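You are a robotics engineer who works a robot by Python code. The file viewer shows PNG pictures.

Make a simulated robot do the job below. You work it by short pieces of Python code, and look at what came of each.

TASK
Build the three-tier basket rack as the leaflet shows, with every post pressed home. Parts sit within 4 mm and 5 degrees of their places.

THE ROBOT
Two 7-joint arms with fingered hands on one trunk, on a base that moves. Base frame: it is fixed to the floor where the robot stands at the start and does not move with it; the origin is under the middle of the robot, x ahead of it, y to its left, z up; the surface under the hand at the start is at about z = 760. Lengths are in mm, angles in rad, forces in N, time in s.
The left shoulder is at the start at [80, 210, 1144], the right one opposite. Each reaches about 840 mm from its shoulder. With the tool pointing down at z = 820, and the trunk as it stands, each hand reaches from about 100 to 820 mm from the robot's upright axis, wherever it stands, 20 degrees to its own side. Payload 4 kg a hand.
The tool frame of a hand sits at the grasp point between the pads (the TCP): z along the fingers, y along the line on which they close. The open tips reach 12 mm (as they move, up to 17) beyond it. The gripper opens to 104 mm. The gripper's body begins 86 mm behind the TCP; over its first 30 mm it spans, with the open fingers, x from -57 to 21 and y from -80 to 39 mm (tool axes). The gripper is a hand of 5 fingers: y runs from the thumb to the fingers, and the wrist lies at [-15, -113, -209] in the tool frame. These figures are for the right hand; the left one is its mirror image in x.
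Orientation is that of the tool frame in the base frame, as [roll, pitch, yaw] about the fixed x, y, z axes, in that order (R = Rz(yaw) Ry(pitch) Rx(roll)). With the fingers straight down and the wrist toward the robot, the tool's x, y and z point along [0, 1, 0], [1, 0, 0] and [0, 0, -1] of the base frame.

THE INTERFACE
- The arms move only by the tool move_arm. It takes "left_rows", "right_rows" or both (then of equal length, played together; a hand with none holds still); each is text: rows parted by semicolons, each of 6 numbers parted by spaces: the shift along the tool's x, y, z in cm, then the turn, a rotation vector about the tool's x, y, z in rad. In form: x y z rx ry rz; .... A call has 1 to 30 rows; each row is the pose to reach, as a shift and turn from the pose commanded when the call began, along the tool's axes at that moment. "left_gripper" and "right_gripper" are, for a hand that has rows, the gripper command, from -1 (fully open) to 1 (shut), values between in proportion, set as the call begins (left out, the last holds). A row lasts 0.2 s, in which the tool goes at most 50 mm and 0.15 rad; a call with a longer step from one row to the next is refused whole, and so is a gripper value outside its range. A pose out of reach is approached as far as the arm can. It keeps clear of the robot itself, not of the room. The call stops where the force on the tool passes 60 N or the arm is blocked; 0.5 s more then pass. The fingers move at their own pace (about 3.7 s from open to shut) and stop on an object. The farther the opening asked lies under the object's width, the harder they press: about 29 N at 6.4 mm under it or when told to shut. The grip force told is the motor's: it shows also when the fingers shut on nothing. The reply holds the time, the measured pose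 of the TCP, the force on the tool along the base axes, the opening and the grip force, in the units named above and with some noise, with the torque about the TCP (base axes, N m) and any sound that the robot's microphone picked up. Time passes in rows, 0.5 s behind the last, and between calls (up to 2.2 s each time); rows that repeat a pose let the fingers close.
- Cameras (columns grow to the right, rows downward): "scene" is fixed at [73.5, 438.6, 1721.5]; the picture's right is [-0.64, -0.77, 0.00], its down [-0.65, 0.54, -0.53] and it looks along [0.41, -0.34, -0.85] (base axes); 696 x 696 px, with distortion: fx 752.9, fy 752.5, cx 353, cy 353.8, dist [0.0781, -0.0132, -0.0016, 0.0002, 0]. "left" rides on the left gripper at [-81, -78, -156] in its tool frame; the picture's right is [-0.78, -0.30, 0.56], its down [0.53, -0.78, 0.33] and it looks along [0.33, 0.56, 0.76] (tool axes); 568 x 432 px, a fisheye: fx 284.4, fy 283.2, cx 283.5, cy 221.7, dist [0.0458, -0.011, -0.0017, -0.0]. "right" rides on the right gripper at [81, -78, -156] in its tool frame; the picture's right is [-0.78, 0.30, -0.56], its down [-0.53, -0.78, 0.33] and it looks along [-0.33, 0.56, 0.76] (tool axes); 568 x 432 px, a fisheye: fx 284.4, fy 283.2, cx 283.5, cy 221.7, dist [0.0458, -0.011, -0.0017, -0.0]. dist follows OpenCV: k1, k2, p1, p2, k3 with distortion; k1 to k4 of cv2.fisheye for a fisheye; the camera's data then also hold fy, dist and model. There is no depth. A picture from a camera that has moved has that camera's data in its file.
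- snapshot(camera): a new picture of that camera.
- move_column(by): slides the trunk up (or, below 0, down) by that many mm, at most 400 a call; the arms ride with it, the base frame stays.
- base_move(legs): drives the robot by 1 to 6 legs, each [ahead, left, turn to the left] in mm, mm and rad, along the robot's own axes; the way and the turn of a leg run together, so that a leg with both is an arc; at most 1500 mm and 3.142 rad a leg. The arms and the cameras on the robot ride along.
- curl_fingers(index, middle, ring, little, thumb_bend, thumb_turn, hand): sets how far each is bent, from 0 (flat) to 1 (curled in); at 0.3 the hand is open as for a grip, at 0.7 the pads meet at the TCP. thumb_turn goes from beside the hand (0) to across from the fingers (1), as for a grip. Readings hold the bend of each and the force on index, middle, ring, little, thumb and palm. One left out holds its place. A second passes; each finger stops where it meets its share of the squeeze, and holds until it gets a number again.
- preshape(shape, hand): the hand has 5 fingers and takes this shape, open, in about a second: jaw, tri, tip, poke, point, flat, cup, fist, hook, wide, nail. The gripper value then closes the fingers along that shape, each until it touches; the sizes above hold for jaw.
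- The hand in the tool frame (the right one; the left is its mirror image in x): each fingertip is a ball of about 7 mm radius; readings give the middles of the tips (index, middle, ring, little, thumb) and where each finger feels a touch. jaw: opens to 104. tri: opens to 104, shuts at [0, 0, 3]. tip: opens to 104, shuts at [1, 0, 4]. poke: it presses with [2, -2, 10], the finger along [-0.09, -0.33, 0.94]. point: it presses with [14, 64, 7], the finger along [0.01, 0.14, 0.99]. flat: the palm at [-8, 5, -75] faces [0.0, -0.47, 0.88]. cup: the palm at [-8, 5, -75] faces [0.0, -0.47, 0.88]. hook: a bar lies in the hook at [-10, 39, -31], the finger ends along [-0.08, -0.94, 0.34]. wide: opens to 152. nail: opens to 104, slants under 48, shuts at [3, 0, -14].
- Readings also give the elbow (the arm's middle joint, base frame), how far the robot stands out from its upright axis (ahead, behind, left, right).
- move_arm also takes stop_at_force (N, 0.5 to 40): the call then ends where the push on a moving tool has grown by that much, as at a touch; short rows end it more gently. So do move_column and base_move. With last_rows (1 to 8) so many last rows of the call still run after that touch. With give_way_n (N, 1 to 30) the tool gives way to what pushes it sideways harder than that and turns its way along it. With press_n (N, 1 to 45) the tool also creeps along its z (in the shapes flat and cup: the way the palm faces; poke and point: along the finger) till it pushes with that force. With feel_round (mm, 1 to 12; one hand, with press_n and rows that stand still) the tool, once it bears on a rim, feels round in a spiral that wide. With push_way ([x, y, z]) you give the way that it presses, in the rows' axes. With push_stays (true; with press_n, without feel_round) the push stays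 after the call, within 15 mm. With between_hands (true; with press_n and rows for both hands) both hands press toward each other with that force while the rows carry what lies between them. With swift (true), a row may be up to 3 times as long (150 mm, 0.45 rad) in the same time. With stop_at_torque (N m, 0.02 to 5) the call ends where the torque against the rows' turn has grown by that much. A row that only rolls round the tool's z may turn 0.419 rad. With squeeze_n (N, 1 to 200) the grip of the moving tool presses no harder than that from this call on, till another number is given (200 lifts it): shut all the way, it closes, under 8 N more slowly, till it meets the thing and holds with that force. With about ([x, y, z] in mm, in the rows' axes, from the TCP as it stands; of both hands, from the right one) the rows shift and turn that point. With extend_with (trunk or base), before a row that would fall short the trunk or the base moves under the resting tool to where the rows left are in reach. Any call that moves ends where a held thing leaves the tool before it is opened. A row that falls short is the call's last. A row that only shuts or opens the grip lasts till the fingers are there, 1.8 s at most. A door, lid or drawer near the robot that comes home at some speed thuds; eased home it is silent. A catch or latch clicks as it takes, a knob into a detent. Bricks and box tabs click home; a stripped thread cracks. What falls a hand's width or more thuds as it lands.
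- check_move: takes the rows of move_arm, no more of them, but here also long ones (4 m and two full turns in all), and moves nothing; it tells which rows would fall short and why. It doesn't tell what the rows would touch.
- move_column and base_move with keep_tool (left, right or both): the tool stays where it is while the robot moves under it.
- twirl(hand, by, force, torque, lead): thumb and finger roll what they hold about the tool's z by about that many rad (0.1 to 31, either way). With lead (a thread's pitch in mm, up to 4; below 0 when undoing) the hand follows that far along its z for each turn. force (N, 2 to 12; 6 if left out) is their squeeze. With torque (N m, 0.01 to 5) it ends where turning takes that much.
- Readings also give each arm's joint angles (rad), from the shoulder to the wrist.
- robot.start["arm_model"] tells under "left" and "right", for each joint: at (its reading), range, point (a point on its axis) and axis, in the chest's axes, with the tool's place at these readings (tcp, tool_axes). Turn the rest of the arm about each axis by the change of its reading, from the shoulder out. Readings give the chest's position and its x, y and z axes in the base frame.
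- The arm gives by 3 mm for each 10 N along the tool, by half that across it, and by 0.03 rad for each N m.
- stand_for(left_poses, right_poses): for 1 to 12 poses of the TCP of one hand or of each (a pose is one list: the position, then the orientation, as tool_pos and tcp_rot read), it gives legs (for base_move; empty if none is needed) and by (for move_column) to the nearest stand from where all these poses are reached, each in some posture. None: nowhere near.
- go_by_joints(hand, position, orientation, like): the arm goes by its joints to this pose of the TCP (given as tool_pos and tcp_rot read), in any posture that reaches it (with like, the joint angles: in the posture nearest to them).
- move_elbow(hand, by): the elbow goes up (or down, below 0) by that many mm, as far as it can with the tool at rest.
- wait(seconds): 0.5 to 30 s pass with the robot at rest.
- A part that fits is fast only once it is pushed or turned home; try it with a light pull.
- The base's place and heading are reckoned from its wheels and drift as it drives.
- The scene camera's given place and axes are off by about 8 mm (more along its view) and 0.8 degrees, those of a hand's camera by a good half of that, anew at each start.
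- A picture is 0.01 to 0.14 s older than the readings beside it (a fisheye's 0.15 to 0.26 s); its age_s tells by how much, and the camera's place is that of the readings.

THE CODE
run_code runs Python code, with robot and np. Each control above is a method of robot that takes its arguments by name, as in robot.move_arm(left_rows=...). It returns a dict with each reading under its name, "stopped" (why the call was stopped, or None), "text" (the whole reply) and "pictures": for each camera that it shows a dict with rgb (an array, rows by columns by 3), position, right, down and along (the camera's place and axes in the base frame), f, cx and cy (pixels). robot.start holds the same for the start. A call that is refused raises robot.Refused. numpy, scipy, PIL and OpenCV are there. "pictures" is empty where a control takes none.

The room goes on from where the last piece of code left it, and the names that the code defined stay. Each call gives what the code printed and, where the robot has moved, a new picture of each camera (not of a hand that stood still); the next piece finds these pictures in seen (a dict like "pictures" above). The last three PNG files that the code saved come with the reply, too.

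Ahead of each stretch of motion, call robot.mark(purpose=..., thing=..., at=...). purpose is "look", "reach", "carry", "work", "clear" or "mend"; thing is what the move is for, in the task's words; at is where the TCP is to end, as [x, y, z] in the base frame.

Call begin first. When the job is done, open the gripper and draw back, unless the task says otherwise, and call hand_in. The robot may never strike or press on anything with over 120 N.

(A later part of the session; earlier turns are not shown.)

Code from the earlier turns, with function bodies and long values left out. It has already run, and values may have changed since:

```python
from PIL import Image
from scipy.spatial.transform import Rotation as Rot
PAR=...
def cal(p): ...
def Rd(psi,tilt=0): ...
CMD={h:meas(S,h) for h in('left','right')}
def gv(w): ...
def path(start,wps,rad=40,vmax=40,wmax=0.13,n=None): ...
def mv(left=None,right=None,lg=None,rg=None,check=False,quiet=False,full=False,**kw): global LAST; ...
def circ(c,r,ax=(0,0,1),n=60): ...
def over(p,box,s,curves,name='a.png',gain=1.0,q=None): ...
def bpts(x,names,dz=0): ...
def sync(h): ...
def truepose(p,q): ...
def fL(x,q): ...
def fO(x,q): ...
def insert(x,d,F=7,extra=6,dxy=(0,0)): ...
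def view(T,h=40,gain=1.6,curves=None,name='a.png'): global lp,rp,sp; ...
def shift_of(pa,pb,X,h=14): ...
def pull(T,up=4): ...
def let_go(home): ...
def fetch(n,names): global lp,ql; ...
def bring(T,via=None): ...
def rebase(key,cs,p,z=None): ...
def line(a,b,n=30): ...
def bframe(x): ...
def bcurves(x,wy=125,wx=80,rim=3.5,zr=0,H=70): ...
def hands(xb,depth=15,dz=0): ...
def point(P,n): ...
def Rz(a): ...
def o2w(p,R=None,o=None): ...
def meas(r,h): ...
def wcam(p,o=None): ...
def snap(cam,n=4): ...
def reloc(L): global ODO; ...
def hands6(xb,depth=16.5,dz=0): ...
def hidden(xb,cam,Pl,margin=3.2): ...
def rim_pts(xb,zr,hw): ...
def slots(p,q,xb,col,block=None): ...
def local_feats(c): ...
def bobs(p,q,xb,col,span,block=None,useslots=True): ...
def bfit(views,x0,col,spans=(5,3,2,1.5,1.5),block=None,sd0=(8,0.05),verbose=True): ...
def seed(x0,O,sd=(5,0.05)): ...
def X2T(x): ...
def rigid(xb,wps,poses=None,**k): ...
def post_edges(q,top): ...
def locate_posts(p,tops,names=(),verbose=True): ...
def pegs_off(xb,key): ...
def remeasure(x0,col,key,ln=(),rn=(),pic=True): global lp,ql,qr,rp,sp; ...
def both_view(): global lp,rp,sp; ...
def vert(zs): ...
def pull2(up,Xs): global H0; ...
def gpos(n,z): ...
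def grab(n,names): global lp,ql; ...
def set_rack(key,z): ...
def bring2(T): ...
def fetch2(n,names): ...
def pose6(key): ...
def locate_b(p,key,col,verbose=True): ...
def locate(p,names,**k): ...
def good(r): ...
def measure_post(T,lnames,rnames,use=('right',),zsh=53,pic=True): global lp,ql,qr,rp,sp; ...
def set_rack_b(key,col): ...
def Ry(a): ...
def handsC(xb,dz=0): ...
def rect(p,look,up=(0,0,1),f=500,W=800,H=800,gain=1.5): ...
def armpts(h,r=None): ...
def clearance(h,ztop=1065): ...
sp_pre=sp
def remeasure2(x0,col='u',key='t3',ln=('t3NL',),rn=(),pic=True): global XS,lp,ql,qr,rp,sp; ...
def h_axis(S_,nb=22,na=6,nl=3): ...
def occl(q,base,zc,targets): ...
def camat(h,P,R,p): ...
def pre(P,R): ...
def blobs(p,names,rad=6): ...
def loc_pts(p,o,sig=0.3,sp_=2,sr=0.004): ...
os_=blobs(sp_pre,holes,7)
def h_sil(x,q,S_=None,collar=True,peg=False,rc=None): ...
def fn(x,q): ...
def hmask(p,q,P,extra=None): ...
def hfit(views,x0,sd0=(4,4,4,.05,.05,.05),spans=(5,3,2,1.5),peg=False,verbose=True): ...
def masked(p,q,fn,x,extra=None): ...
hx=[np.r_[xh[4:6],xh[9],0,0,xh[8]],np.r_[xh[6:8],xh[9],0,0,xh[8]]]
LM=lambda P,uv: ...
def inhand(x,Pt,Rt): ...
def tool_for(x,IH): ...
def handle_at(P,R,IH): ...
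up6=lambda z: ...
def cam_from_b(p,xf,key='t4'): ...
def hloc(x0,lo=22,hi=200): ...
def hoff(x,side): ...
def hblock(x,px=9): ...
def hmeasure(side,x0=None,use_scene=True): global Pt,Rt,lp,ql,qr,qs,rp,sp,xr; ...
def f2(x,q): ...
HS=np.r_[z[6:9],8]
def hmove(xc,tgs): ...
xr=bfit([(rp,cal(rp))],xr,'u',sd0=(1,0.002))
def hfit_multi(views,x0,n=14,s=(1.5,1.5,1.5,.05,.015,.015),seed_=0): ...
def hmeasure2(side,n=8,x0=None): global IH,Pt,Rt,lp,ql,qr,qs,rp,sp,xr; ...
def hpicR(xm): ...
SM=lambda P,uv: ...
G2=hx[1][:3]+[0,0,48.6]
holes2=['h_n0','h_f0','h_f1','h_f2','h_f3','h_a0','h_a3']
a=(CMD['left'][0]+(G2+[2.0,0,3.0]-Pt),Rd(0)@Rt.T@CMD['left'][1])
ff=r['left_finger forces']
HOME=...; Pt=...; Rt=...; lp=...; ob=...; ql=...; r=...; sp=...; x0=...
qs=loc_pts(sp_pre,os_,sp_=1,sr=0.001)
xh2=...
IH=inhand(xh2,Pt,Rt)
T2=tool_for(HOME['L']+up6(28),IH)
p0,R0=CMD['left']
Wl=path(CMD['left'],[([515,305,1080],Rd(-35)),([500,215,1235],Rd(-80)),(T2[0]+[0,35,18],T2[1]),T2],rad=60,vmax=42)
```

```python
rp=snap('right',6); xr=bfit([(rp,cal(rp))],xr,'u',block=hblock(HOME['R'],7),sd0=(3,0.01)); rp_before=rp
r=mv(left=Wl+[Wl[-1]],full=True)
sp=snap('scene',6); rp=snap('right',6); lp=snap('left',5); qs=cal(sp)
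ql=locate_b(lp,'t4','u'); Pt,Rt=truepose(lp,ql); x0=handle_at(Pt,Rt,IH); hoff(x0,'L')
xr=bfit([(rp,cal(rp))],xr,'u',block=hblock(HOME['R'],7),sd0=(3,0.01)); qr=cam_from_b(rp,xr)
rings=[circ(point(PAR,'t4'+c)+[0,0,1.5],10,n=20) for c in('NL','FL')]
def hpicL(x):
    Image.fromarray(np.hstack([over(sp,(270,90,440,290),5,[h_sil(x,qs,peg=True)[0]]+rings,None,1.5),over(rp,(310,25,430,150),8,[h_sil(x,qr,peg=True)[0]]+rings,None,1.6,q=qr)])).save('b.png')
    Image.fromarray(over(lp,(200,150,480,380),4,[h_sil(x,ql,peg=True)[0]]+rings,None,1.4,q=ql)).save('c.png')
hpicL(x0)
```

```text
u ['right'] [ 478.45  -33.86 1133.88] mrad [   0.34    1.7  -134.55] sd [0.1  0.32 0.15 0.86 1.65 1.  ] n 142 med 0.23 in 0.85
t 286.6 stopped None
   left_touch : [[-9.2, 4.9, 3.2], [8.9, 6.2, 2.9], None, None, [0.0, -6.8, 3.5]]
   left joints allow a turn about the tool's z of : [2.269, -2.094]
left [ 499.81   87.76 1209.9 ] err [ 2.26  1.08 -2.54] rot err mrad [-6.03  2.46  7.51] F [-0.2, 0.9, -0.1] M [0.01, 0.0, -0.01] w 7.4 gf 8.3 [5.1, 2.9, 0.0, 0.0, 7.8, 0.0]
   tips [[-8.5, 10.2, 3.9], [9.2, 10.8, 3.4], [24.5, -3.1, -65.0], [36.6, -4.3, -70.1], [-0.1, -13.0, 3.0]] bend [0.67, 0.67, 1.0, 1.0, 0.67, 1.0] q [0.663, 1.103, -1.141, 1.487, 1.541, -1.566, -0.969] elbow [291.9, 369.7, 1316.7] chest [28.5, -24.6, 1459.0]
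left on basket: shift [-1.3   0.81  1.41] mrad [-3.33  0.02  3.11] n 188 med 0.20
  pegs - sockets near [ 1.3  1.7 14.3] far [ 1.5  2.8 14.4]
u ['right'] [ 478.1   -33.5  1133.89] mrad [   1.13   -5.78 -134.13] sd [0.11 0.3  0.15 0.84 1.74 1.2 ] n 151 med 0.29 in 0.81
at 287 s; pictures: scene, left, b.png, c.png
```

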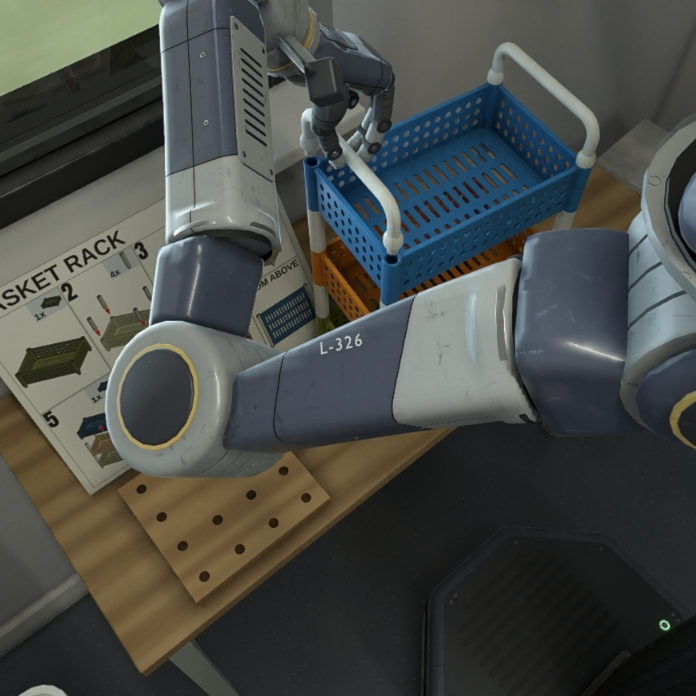

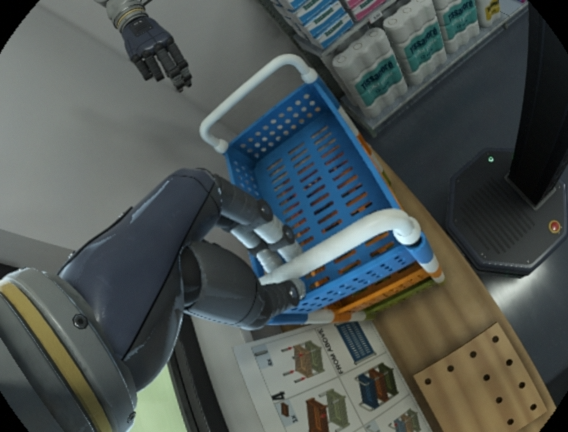

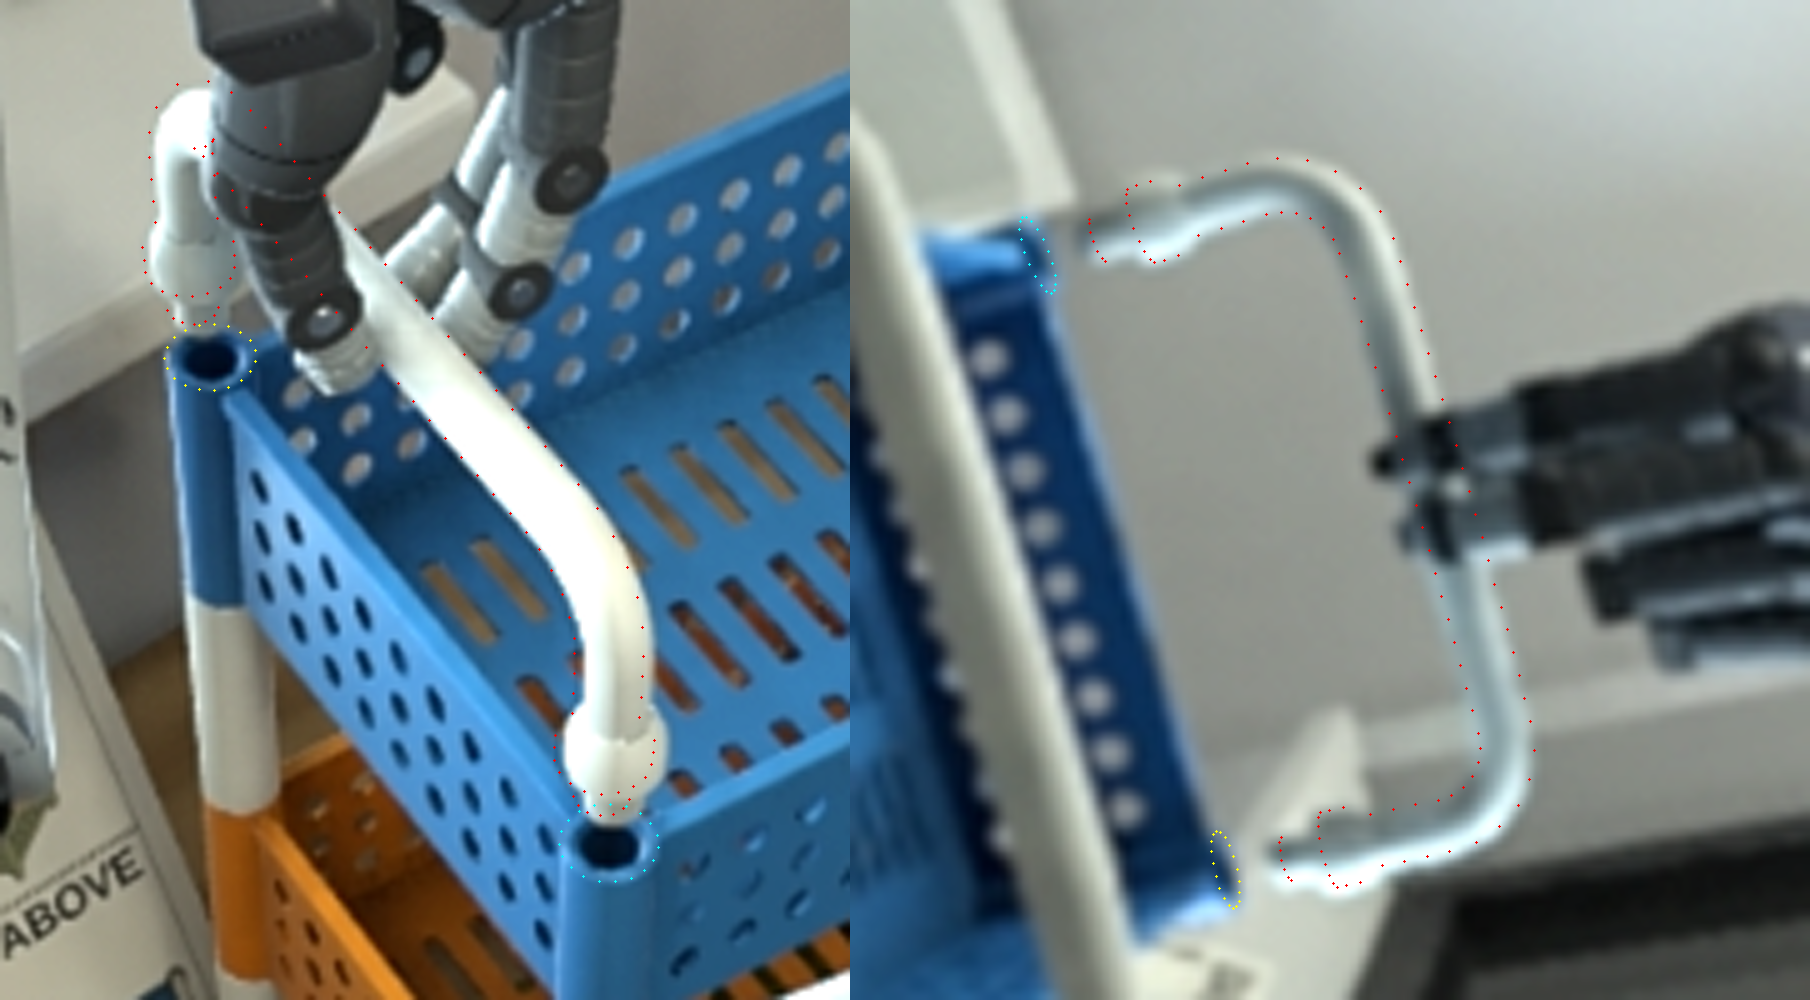

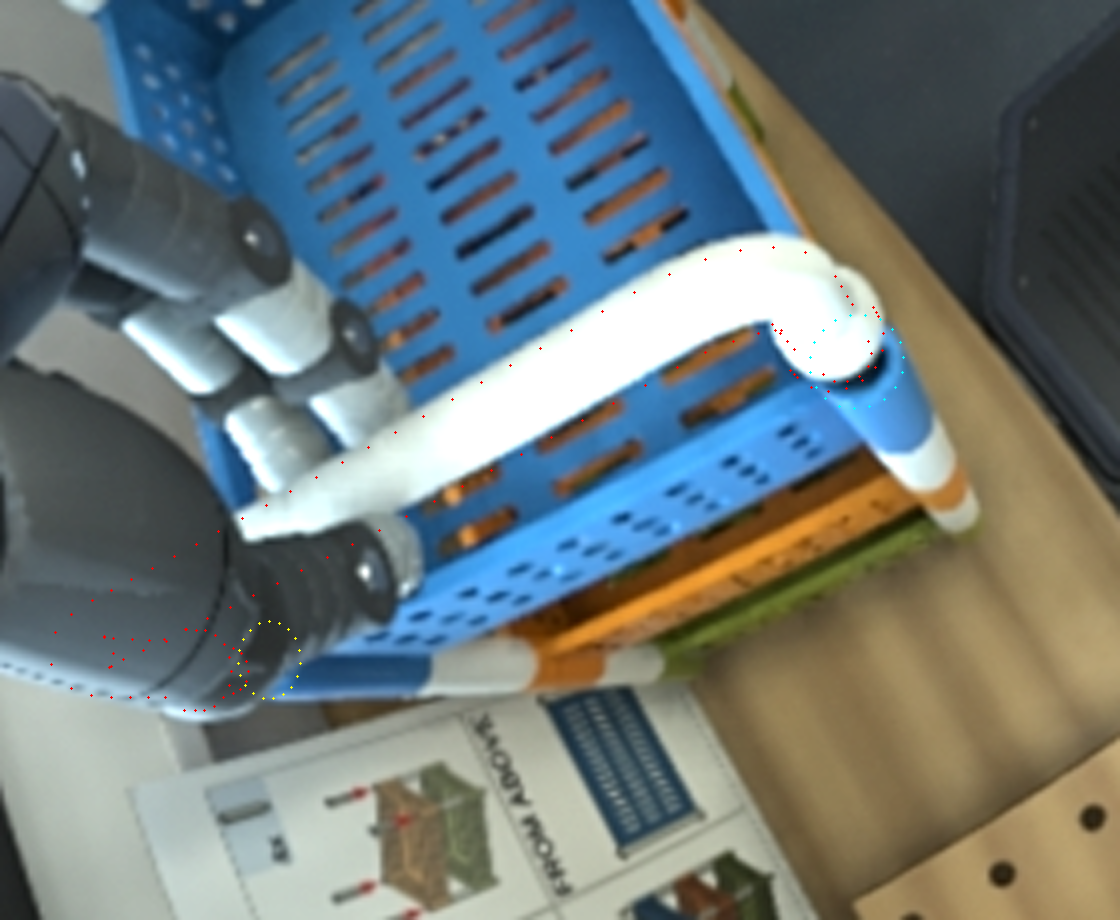

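```python
def SML(x0):
    c,R=X2T(x0)
    def f(P,uv):
        l=(P-c)@R
        return (l[:,0]<-25)|((l[:,0]>65)&((l[:,1]>0)|(l[:,2]<3)))
    return f
def hmeasureL(n=6,x0=None):
    global sp,rp,lp,ql,qr,qs,xr,Pt,Rt,IH
    sp=snap('scene',6); rp=snap('right',6); lp=snap('left',5); qs=cal(sp)
    ql=locate_b(lp,'t4','u'); Pt,Rt=truepose(lp,ql); x0=handle_at(Pt,Rt,IH) if x0 is None else x0; print('by the hand'); hoff(x0,'L')
    xr=bfit([(rp,cal(rp))],xr,'u',block=hblock(HOME['R'],7),sd0=(2,0.004),verbose=False); qr=cam_from_b(rp,xr)
    Vl,Vr,Vs=(lp,ql,LM),(rp,qr,hloc(x0,25)),(sp,qs,SML(x0))
    x=hfit_multi([Vl,Vr,Vs],x0,n,s=(1,1,1,.02,.01,.01)); hoff(x,'L')
    x2=hfit([Vl,Vs],x,spans=(2.5,1.5,1.5)); hoff(x2,'L')
    x3=hfit([Vr,Vs],x,spans=(2.5,1.5,1.5)); hoff(x3,'L')
    IH=inhand(x,Pt,Rt); print('bar in tool',IH[0]+IH[1]@[0,0,HS[0]],'axis',IH[1][:,0],'up',IH[1][:,2])
    return x,x2
def hpicL(x):
    Image.fromarray(np.hstack([over(sp,(270,90,440,290),5,[h_sil(x,qs,peg=True)[0]]+rings,None,1.2),over(rp,(310,25,430,150),8,[h_sil(x,qr,peg=True)[0]]+rings,None,1.6,q=qr)])).save('b.png')
xm,xm2=hmeasureL(); hpicL(xm)
```

```text
left on basket: shift [-1.26  0.82  1.41] mrad [-3.21  0.03  3.22] n 187 med 0.21
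by the hand
  pegs - sockets near [ 1.4  1.7 14.3] far [ 1.5  2.7 14.4]
['left', 'right', 'scene'] [ 497.2    91.23 1160.48] deg [-0.47  0.63 -7.22] med 0.36 in 0.78 n 206 [160, 160, 159, 159, 157, 155]
  pegs - sockets near [ 0.  -0.2 14.2] far [ 0.3  1.7 12.4]
['left', 'scene'] [ 497.21   91.17 1158.86] mrad [   3.93   -2.23 -122.67] sd [0.11 0.16 0.25 3.46 2.65 1.34] med 0.41 in 0.90 n 117
  pegs - sockets near [ 0.2 -0.4 11.5] far [ 0.5  2.1 11.8]
['right', 'scene'] [ 497.43   90.78 1160.39] mrad [ -34.55   11.86 -124.68] sd [0.16 0.2  0.14 4.95 2.36 1.42] med 0.31 in 0.82 n 159
  pegs - sockets near [ 0.2 -1.1 14. ] far [ 0.5  1.  12.4]
bar in tool [-1.39 -2.36  1.06] axis [1.   0.04 0.03] up [ 0.03 -0.05 -1.  ]
at 287 s; pictures: b.png
```

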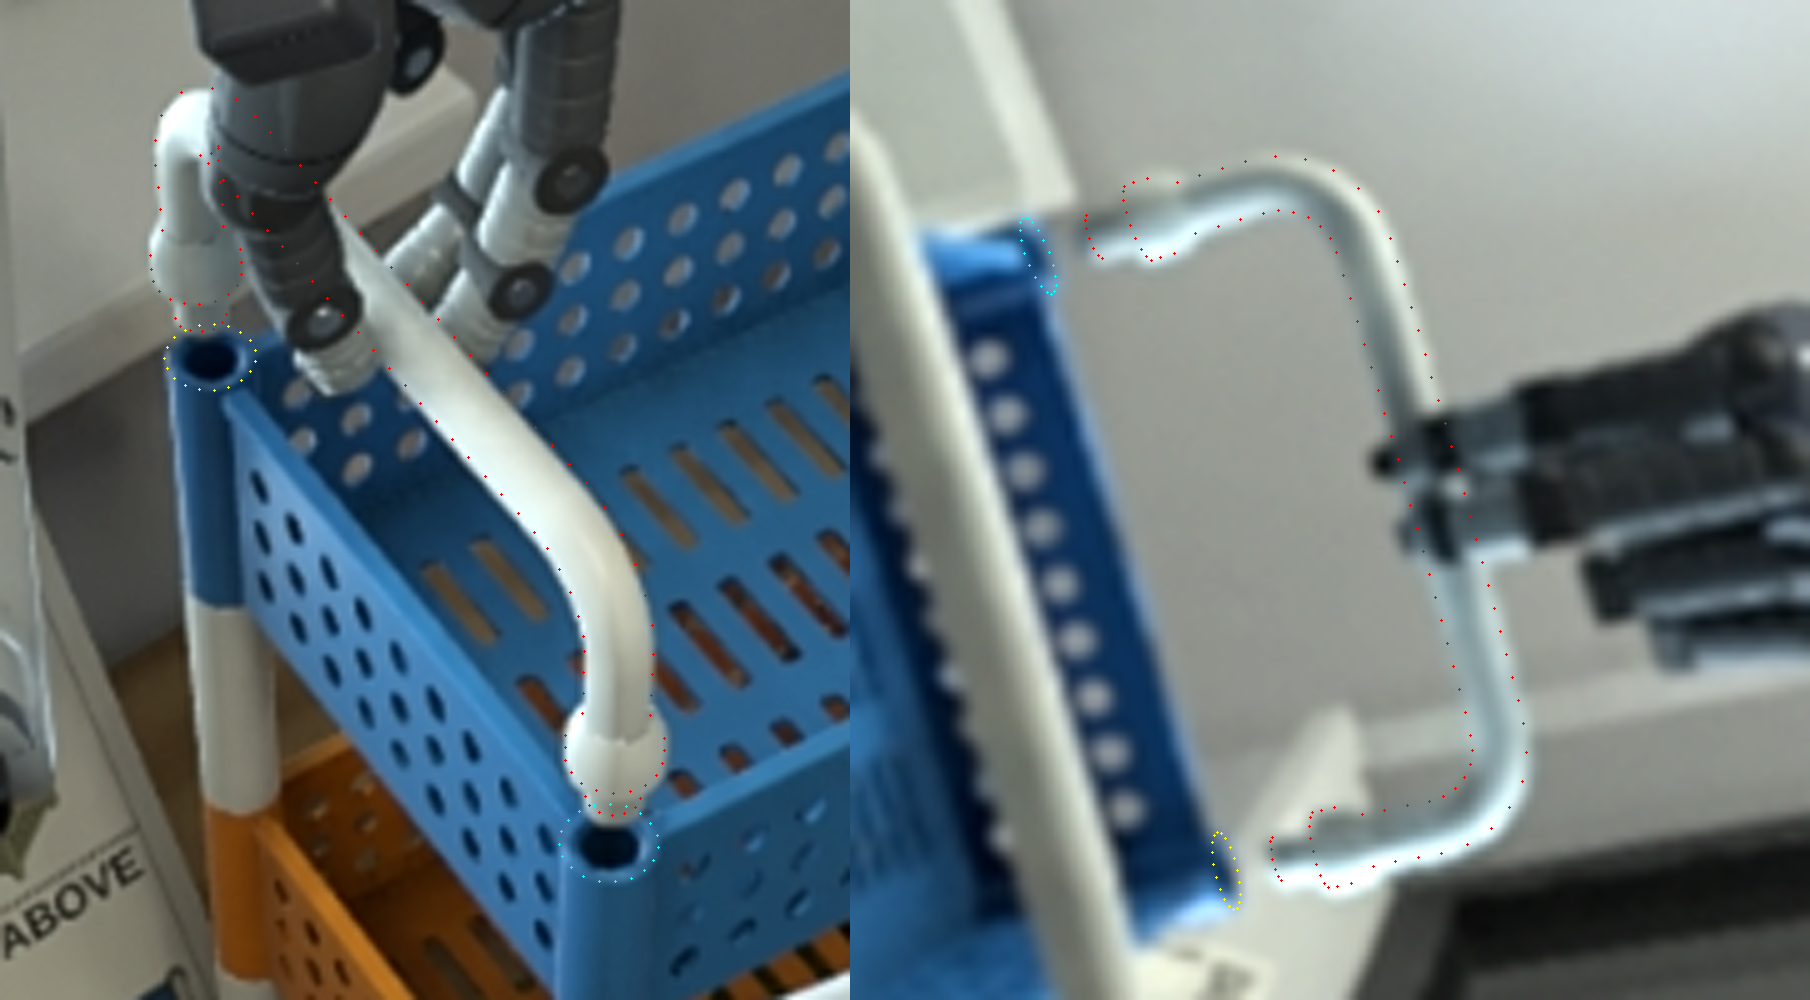

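```python
sync('left'); xc=(xm+xm2)/2; IH=inhand(xc,Pt,Rt)
a=hmove(xc,[HOME['L']+up6(16)])
r=mv(left=path(CMD['left'],a,vmax=7)+a)
xm,xm2=hmeasureL(); hpicL(xm)
```

```text
t 287.5 stopped None
   left_touch : [[-9.1, 5.4, 3.0], [8.8, 5.3, 3.2], None, None, [0.2, -7.4, 3.1]]
   left joints allow a turn about the tool's z of : [2.269, -2.094]
left [ 496.31   87.28 1203.  ] err [-2.92  0.44  2.06] rot err mrad [ 5.32  2.09 -3.89] F [0.2, 0.4, -0.3] M [0.01, 0.01, 0.0] w 7.4 gf 8.2 [5.2, 2.8, 0.1, 0.0, 7.9, 0.1]
left on basket: shift [-1.37  0.91  2.36] mrad [-8.9  -3.44 -3.36] n 170 med 0.20
by the hand
  pegs - sockets near [-2.2  1.1  6.8] far [-2.1  2.   6.5]
['left', 'right', 'scene'] [ 496.37   90.49 1152.43] deg [-0.03 -1.51 -8.01] med 0.46 in 0.76 n 206 [156, 150, 150, 149, 147, 144]
  pegs - sockets near [-0.2  0.2  3.1] far [-0.3 -0.1  7.3]
['left', 'scene'] [ 496.01   90.65 1150.77] mrad [   7.83   -3.99 -140.53] sd [0.11 0.14 0.24 2.87 2.72 1.13] med 0.28 in 0.91 n 116
  pegs - sockets near [-0.8  0.5  3.3] far [-0.9  0.2  3.8]
['right', 'scene'] [ 497.26   89.85 1151.77] mrad [ -12.79  -28.87 -140.91] sd [0.18 0.19 0.18 4.31 2.9  1.24] med 0.34 in 0.76 n 157
  pegs - sockets near [ 0.8 -0.5  2.2] far [ 0.6 -0.9  6.9]
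bar in tool [-1.41 -1.02  3.23] axis [ 1.    0.04 -0.01] up [-0.01 -0.06 -1.  ]
at 288 s; pictures: scene, left, b.png
```

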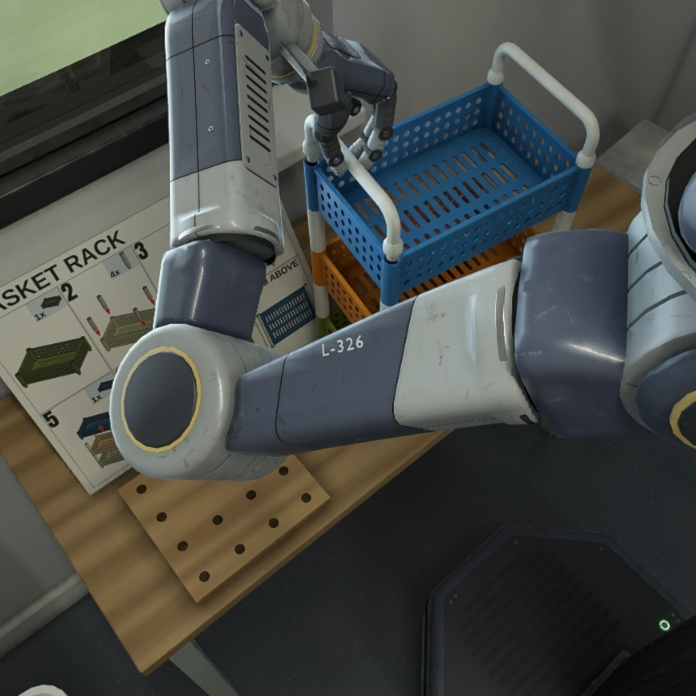

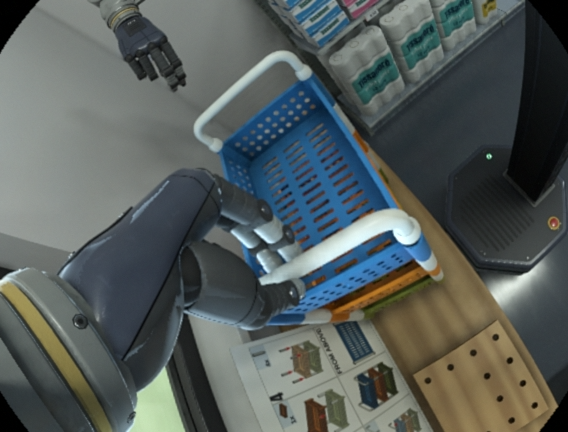

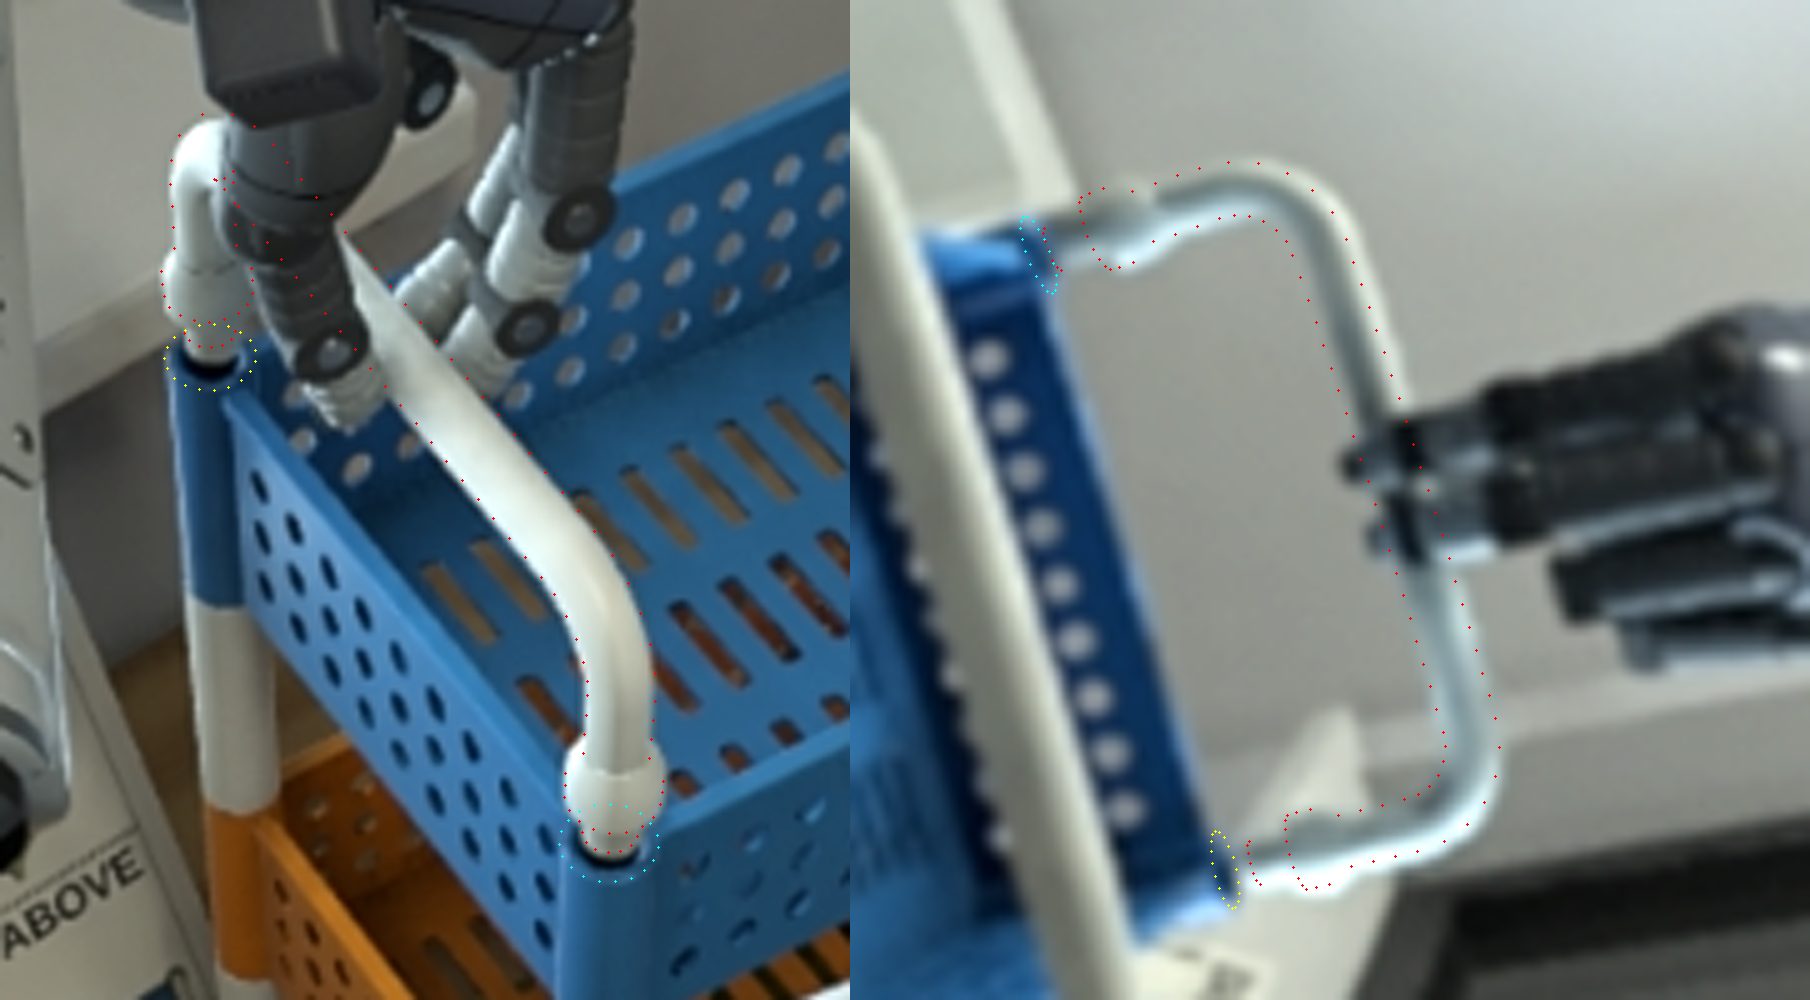

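```python
sync('left'); xc=xm2.copy(); IH=inhand(xc,Pt,Rt)
a=hmove(xc,[HOME['L']+up6(z)+np.r_[-0.2,0,0,0,0,0] for z in np.arange(14.5,-4.6,-1.9)])
robot.mark(purpose='work',thing='handle',at=(a[-1][0]+[0,0,4.5]).tolist())
r=mv(left=a,stop_at_force=5,full=True); print(r.get('heard'))
xm,xm2=hmeasureL(); hpicL(xm2)
```

```text
t 290.0 stopped None
   left_touch : [[-8.3, 5.2, 2.9], [9.0, 5.4, 1.8], None, None, [-1.0, -7.2, 1.3]]
   left joints allow a turn about the tool's z of : [2.269, -2.269]
left [ 497.41   87.17 1186.  ] err [ 0.15 -0.24  3.55] rot err mrad [-4.93 -8.24 -3.41] F [1.3, -0.5, 3.2] M [0.03, 0.01, 0.01] w 7.8 gf 8.2 [5.1, 3.1, 0.0, 0.0, 8.2, 0.0]
   tips [[-8.5, 10.2, 3.9], [9.2, 10.8, 3.4], [24.5, -3.1, -65.0], [36.6, -4.3, -70.1], [-1.0, -12.5, 2.9]] bend [0.68, 0.68, 1.0, 1.0, 0.67, 1.0] q [0.674, 1.047, -1.169, 1.475, 1.504, -1.538, -1.028] elbow [284.4, 366.7, 1301.8] chest [29.4, -25.4, 1459.4]
None
left on basket: shift [-0.46  2.73  1.33] mrad [-2.3   0.2   0.89] n 154 med 0.21
by the hand
  pegs - sockets near [  0.2   1.2 -15.1] far [ -0.   -0.6 -14.1]
['left', 'right', 'scene'] [ 496.41   90.75 1134.3 ] deg [ 0.48 -0.21 -7.75] med 0.27 in 0.81 n 208 [169, 167, 164, 163, 163, 132]
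  pegs - sockets near [ -0.5   0.2 -13.2] far [ -0.4   0.7 -12.6]
['left', 'scene'] [ 496.2    90.89 1134.5 ] mrad [   7.96   -3.13 -135.24] sd [0.1  0.11 0.2  2.39 2.15 1.  ] med 0.10 in 0.96 n 118
  pegs - sockets near [ -0.7   0.4 -12.9] far [ -0.6   0.8 -12.5]
['right', 'scene'] [ 497.06   90.18 1133.64] mrad [   5.35   -5.46 -133.66] sd [0.13 0.16 0.16 3.67 2.15 1.13] med 0.25 in 0.82 n 161
  pegs - sockets near [  0.2  -0.5 -14. ] far [  0.3   0.2 -13.2]
bar in tool [-1.1   0.13  3.12] axis [1.   0.03 0.02] up [ 0.02 -0.03 -1.  ]
at 290 s; pictures: scene, left, b.png
```

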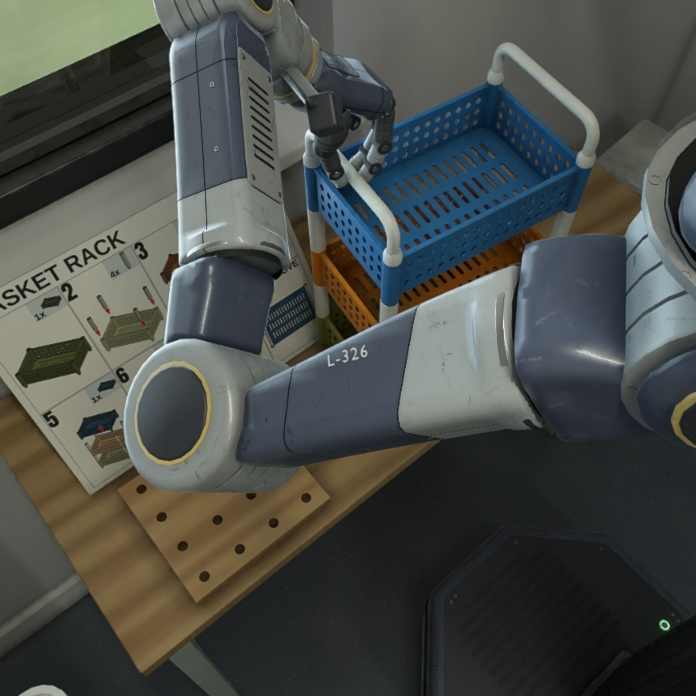

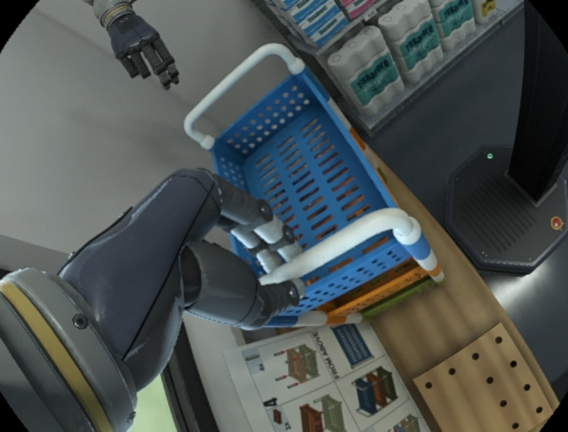

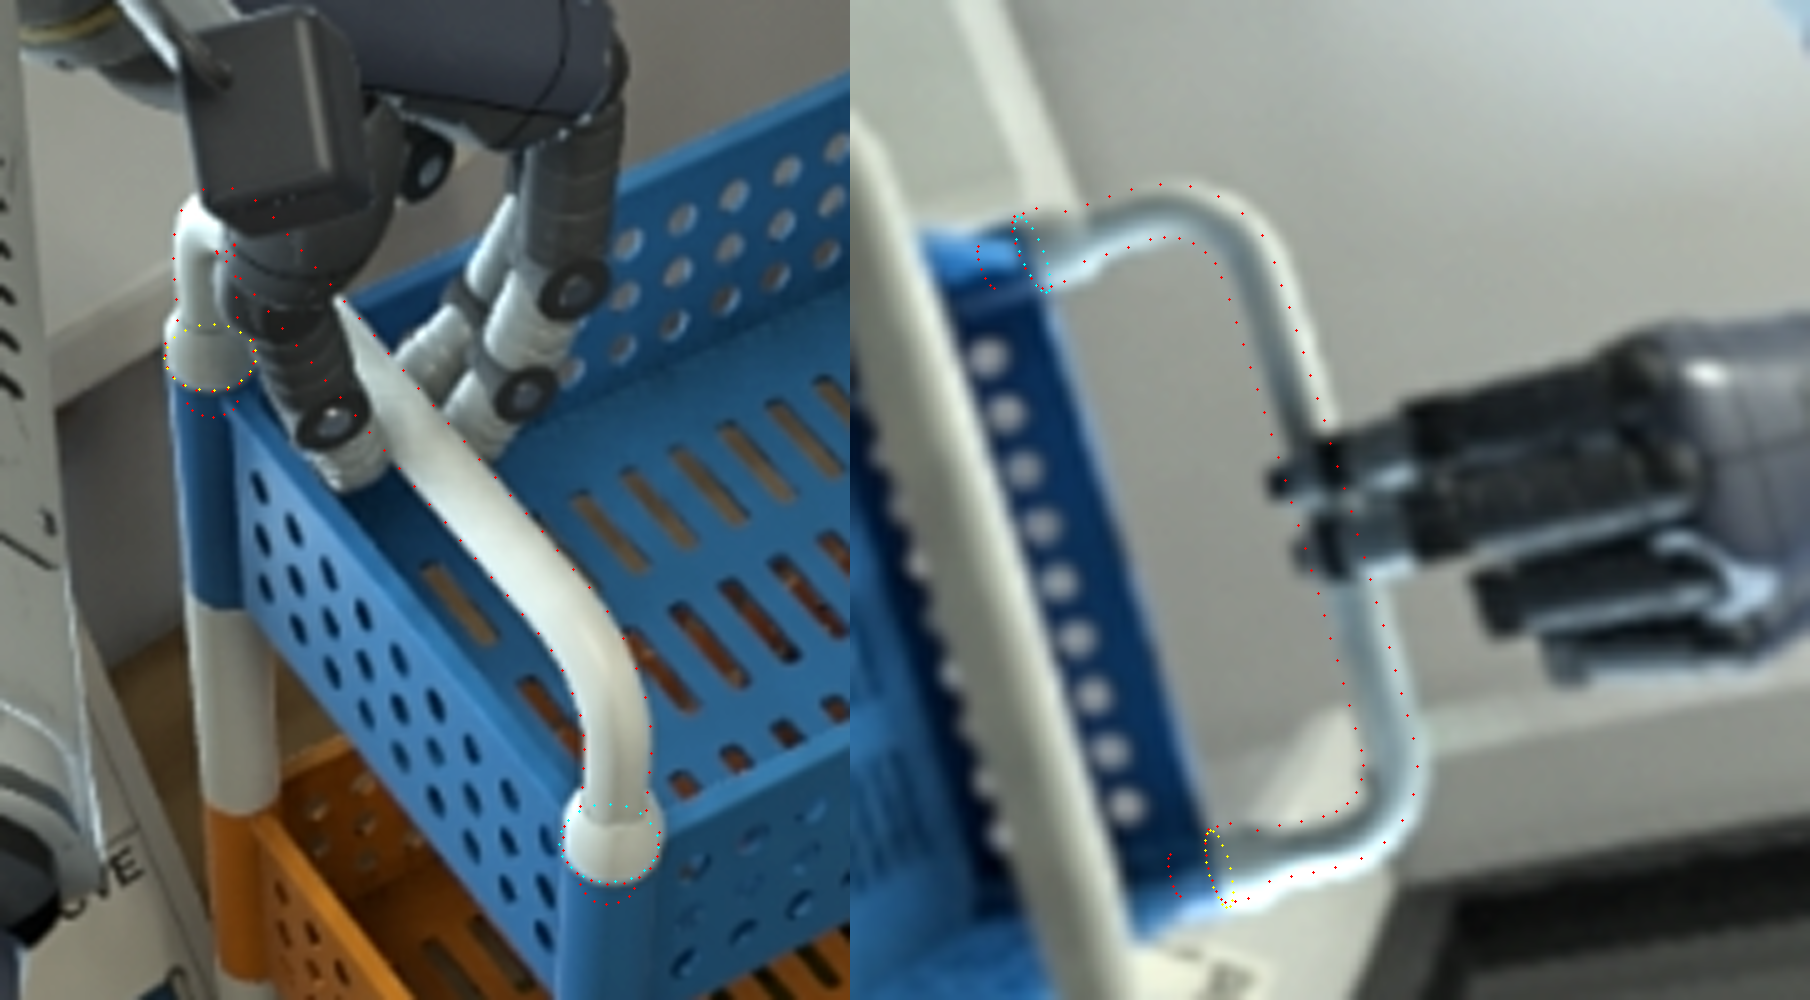

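```python
p0,R0=CMD['left']
endL=(np.array([390,340,1170.]),Rd(-30)); 
robot.mark(purpose='clear',thing='handle',at=endL[0].tolist())
r=mv(left=[(p0+[0,0,3],R0)]*3,lg=gv(36))
print(r.get('left_touch'))
sync('left'); sync('right'); p0,R0=CMD['left']; pr,Rr=CMD['right']
endR=(np.array([470,-400,1170.]),Rr)
W1=[(p0+[0,0,z],R0) for z in(8,25,48)]
Wl=W1+path(W1[-1],[(p0+[-8,40,62],R0),([430,250,1225],Rd(-55)),endL],rad=40,vmax=40)
Wr=path(CMD['right'],[endR],n=len(Wl))
print(len(Wl),np.array([w[0] for w in Wl]).round().tolist()); c=mv(left=Wl,right=Wr,check=True)
```

```text
t 291.0 stopped None
   left_mean force : [0.22, -0.04, 0.66]
   right_mean force : [-0.02, -0.06, 0.1]
   left joints allow a turn about the tool's z of : [2.269, -2.269]
left [ 497.11   87.17 1186.4 ] err [-0.15 -0.24  0.95] rot err mrad [-4.72 -6.25 -3.4 ] F [0.3, 0.9, -1.1] M [-0.01, -0.01, 0.0] w 30.5 gf 0.1 [0.0, 0.0, 0.0, 0.0, 0.0, 0.0]
None
15 [[497.0, 87.0, 1194.0], [497.0, 87.0, 1211.0], [497.0, 87.0, 1234.0], [494.0, 104.0, 1240.0], [486.0, 134.0, 1247.0], [476.0, 154.0, 1243.0], [466.0, 175.0, 1239.0], [456.0, 195.0, 1235.0], [446.0, 216.0, 1231.0], [436.0, 237.0, 1227.0], [426.0, 259.0, 1218.0], [415.0, 283.0, 1205.0], [404.0, 308.0, 1190.0], [394.0, 330.0, 1176.0], [390.0, 340.0, 1170.0]]
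every row is in reach
left fingertips at the last pose, as now bent (base frame): [[403.0, 325.0, 1166.0], [412.0, 340.0, 1166.0], [392.0, 369.0, 1232.0], [398.0, 380.0, 1238.0], [365.0, 356.0, 1167.0]]
right fingertips at the last pose, as now bent (base frame): [[460.0, -374.0, 1163.0], [476.0, -370.0, 1170.0], [473.0, -401.0, 1231.0], [481.0, -399.0, 1242.0], [480.0, -415.0, 1168.0]]
at 291 s; pictures: scene, left
```

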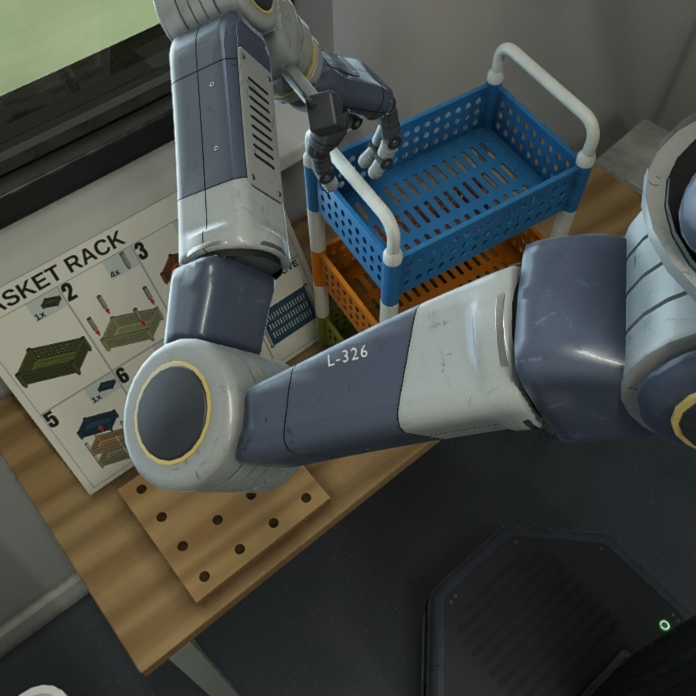

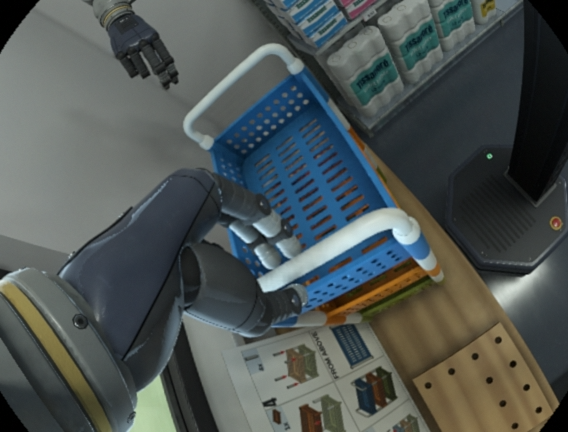

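```python
robot.mark(purpose='clear',thing='basket rack',at=endL[0].tolist())
r=mv(left=Wl,right=Wr,lg=-1,rg=-1,full=True); print(r.get('heard'))
sp=snap('scene',8); rp=snap('right',6); lp=snap('left',6); qs=cal(sp)
clearance('left',1195); clearance('right',1195)
xu=bfit([(sp,qs)],pose6('t4'),'u')
xo=bfit([(sp,qs)],xu-up6(145),'o'); xg=bfit([(sp,qs)],xu-up6(290),'g')
Image.fromarray(np.hstack([over(lp,(268,0,568,432),3,[],None,1.4),over(rp,(100,0,400,432),3,[],None,1.7)])).save('b.png')
Image.fromarray(over(sp,(270,20,630,440),3,[],None,1.4)).save('c.png')
```

```text
t 294.6 stopped None
   left joints allow a turn about the tool's z of : [2.967, -1.745]
   right joints allow a turn about the tool's z of : [3.665, -1.571]
left [ 390.18  342.24 1168.8 ] err [ 0.18  2.24 -1.2 ] rot err mrad [3.79 6.58 0.61] F [0.1, -0.5, -0.1] M [0.0, -0.01, -0.03] w 97.3 gf 0.1 [0.0, 0.0, 0.0, 0.0, 0.1, 0.0]
   tips [[-7.3, 58.1, 2.5], [9.3, 58.9, 3.7], [25.2, -6.5, -54.4], [36.7, -8.6, -62.4], [0.0, -59.8, 1.0]] bend [0.31, 0.3, 0.95, 0.96, 0.34, 0.97] q [1.749, 0.667, -1.182, 1.929, 1.154, -1.6, -0.668] elbow [47.1, 360.0, 1218.8] chest [27.8, -24.6, 1458.7]
right [ 471.99 -399.18 1167.5 ] err [ 1.99  0.82 -2.5 ] rot err mrad [-0.  0.  0.] F [0.0, 0.3, 1.2] M [0.01, -0.03, -0.01] w 98.6 gf 0.1 [0.1, 0.0, 0.0, 0.0, 0.0, 0.1]
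   tips [[9.2, 57.6, 3.6], [-9.7, 58.1, 4.1], [-25.7, -6.6, -56.0], [-36.8, -8.2, -62.0], [0.0, -58.8, 2.0]] bend [0.3, 0.3, 0.95, 0.96, 0.34, 0.97] q [1.328, 0.902, -0.99, 1.356, 1.545, -1.815, -2.056] elbow [151.2, -456.3, 1266.2] chest [27.8, -24.6, 1458.7]
None
left elbow [  49.06  355.59 1218.92] wrist [ 296.68  409.5  1380.74] axis to rack 376 at [ 257.58  400.99 1355.19]
right elbow [ 152.12 -462.12 1263.61] wrist [ 427.29 -529.62 1364.2 ] axis to rack 365 at [ 130.73 -349.65 1361.06]
u ['scene'] [ 479.6   -33.71 1132.91] mrad [   2.68   -0.47 -134.73] sd [0.22 0.24 0.33 1.12 0.87 0.83] n 196 med 0.16 in 0.90
o ['scene'] [480.86 -34.42 985.89] mrad [  -4.41   -5.97 -136.01] sd [0.31 0.36 0.73 2.19 2.53 1.11] n 107 med 0.10 in 0.85
g ['scene'] [483.51 -35.97 835.2 ] mrad [  18.22  -15.04 -126.42] sd [ 1.73  1.78  3.51 27.51 12.72 11.64] n 17 med 0.09 in 0.88
at 302 s; pictures: scene, right, left, b.png, c.png
```

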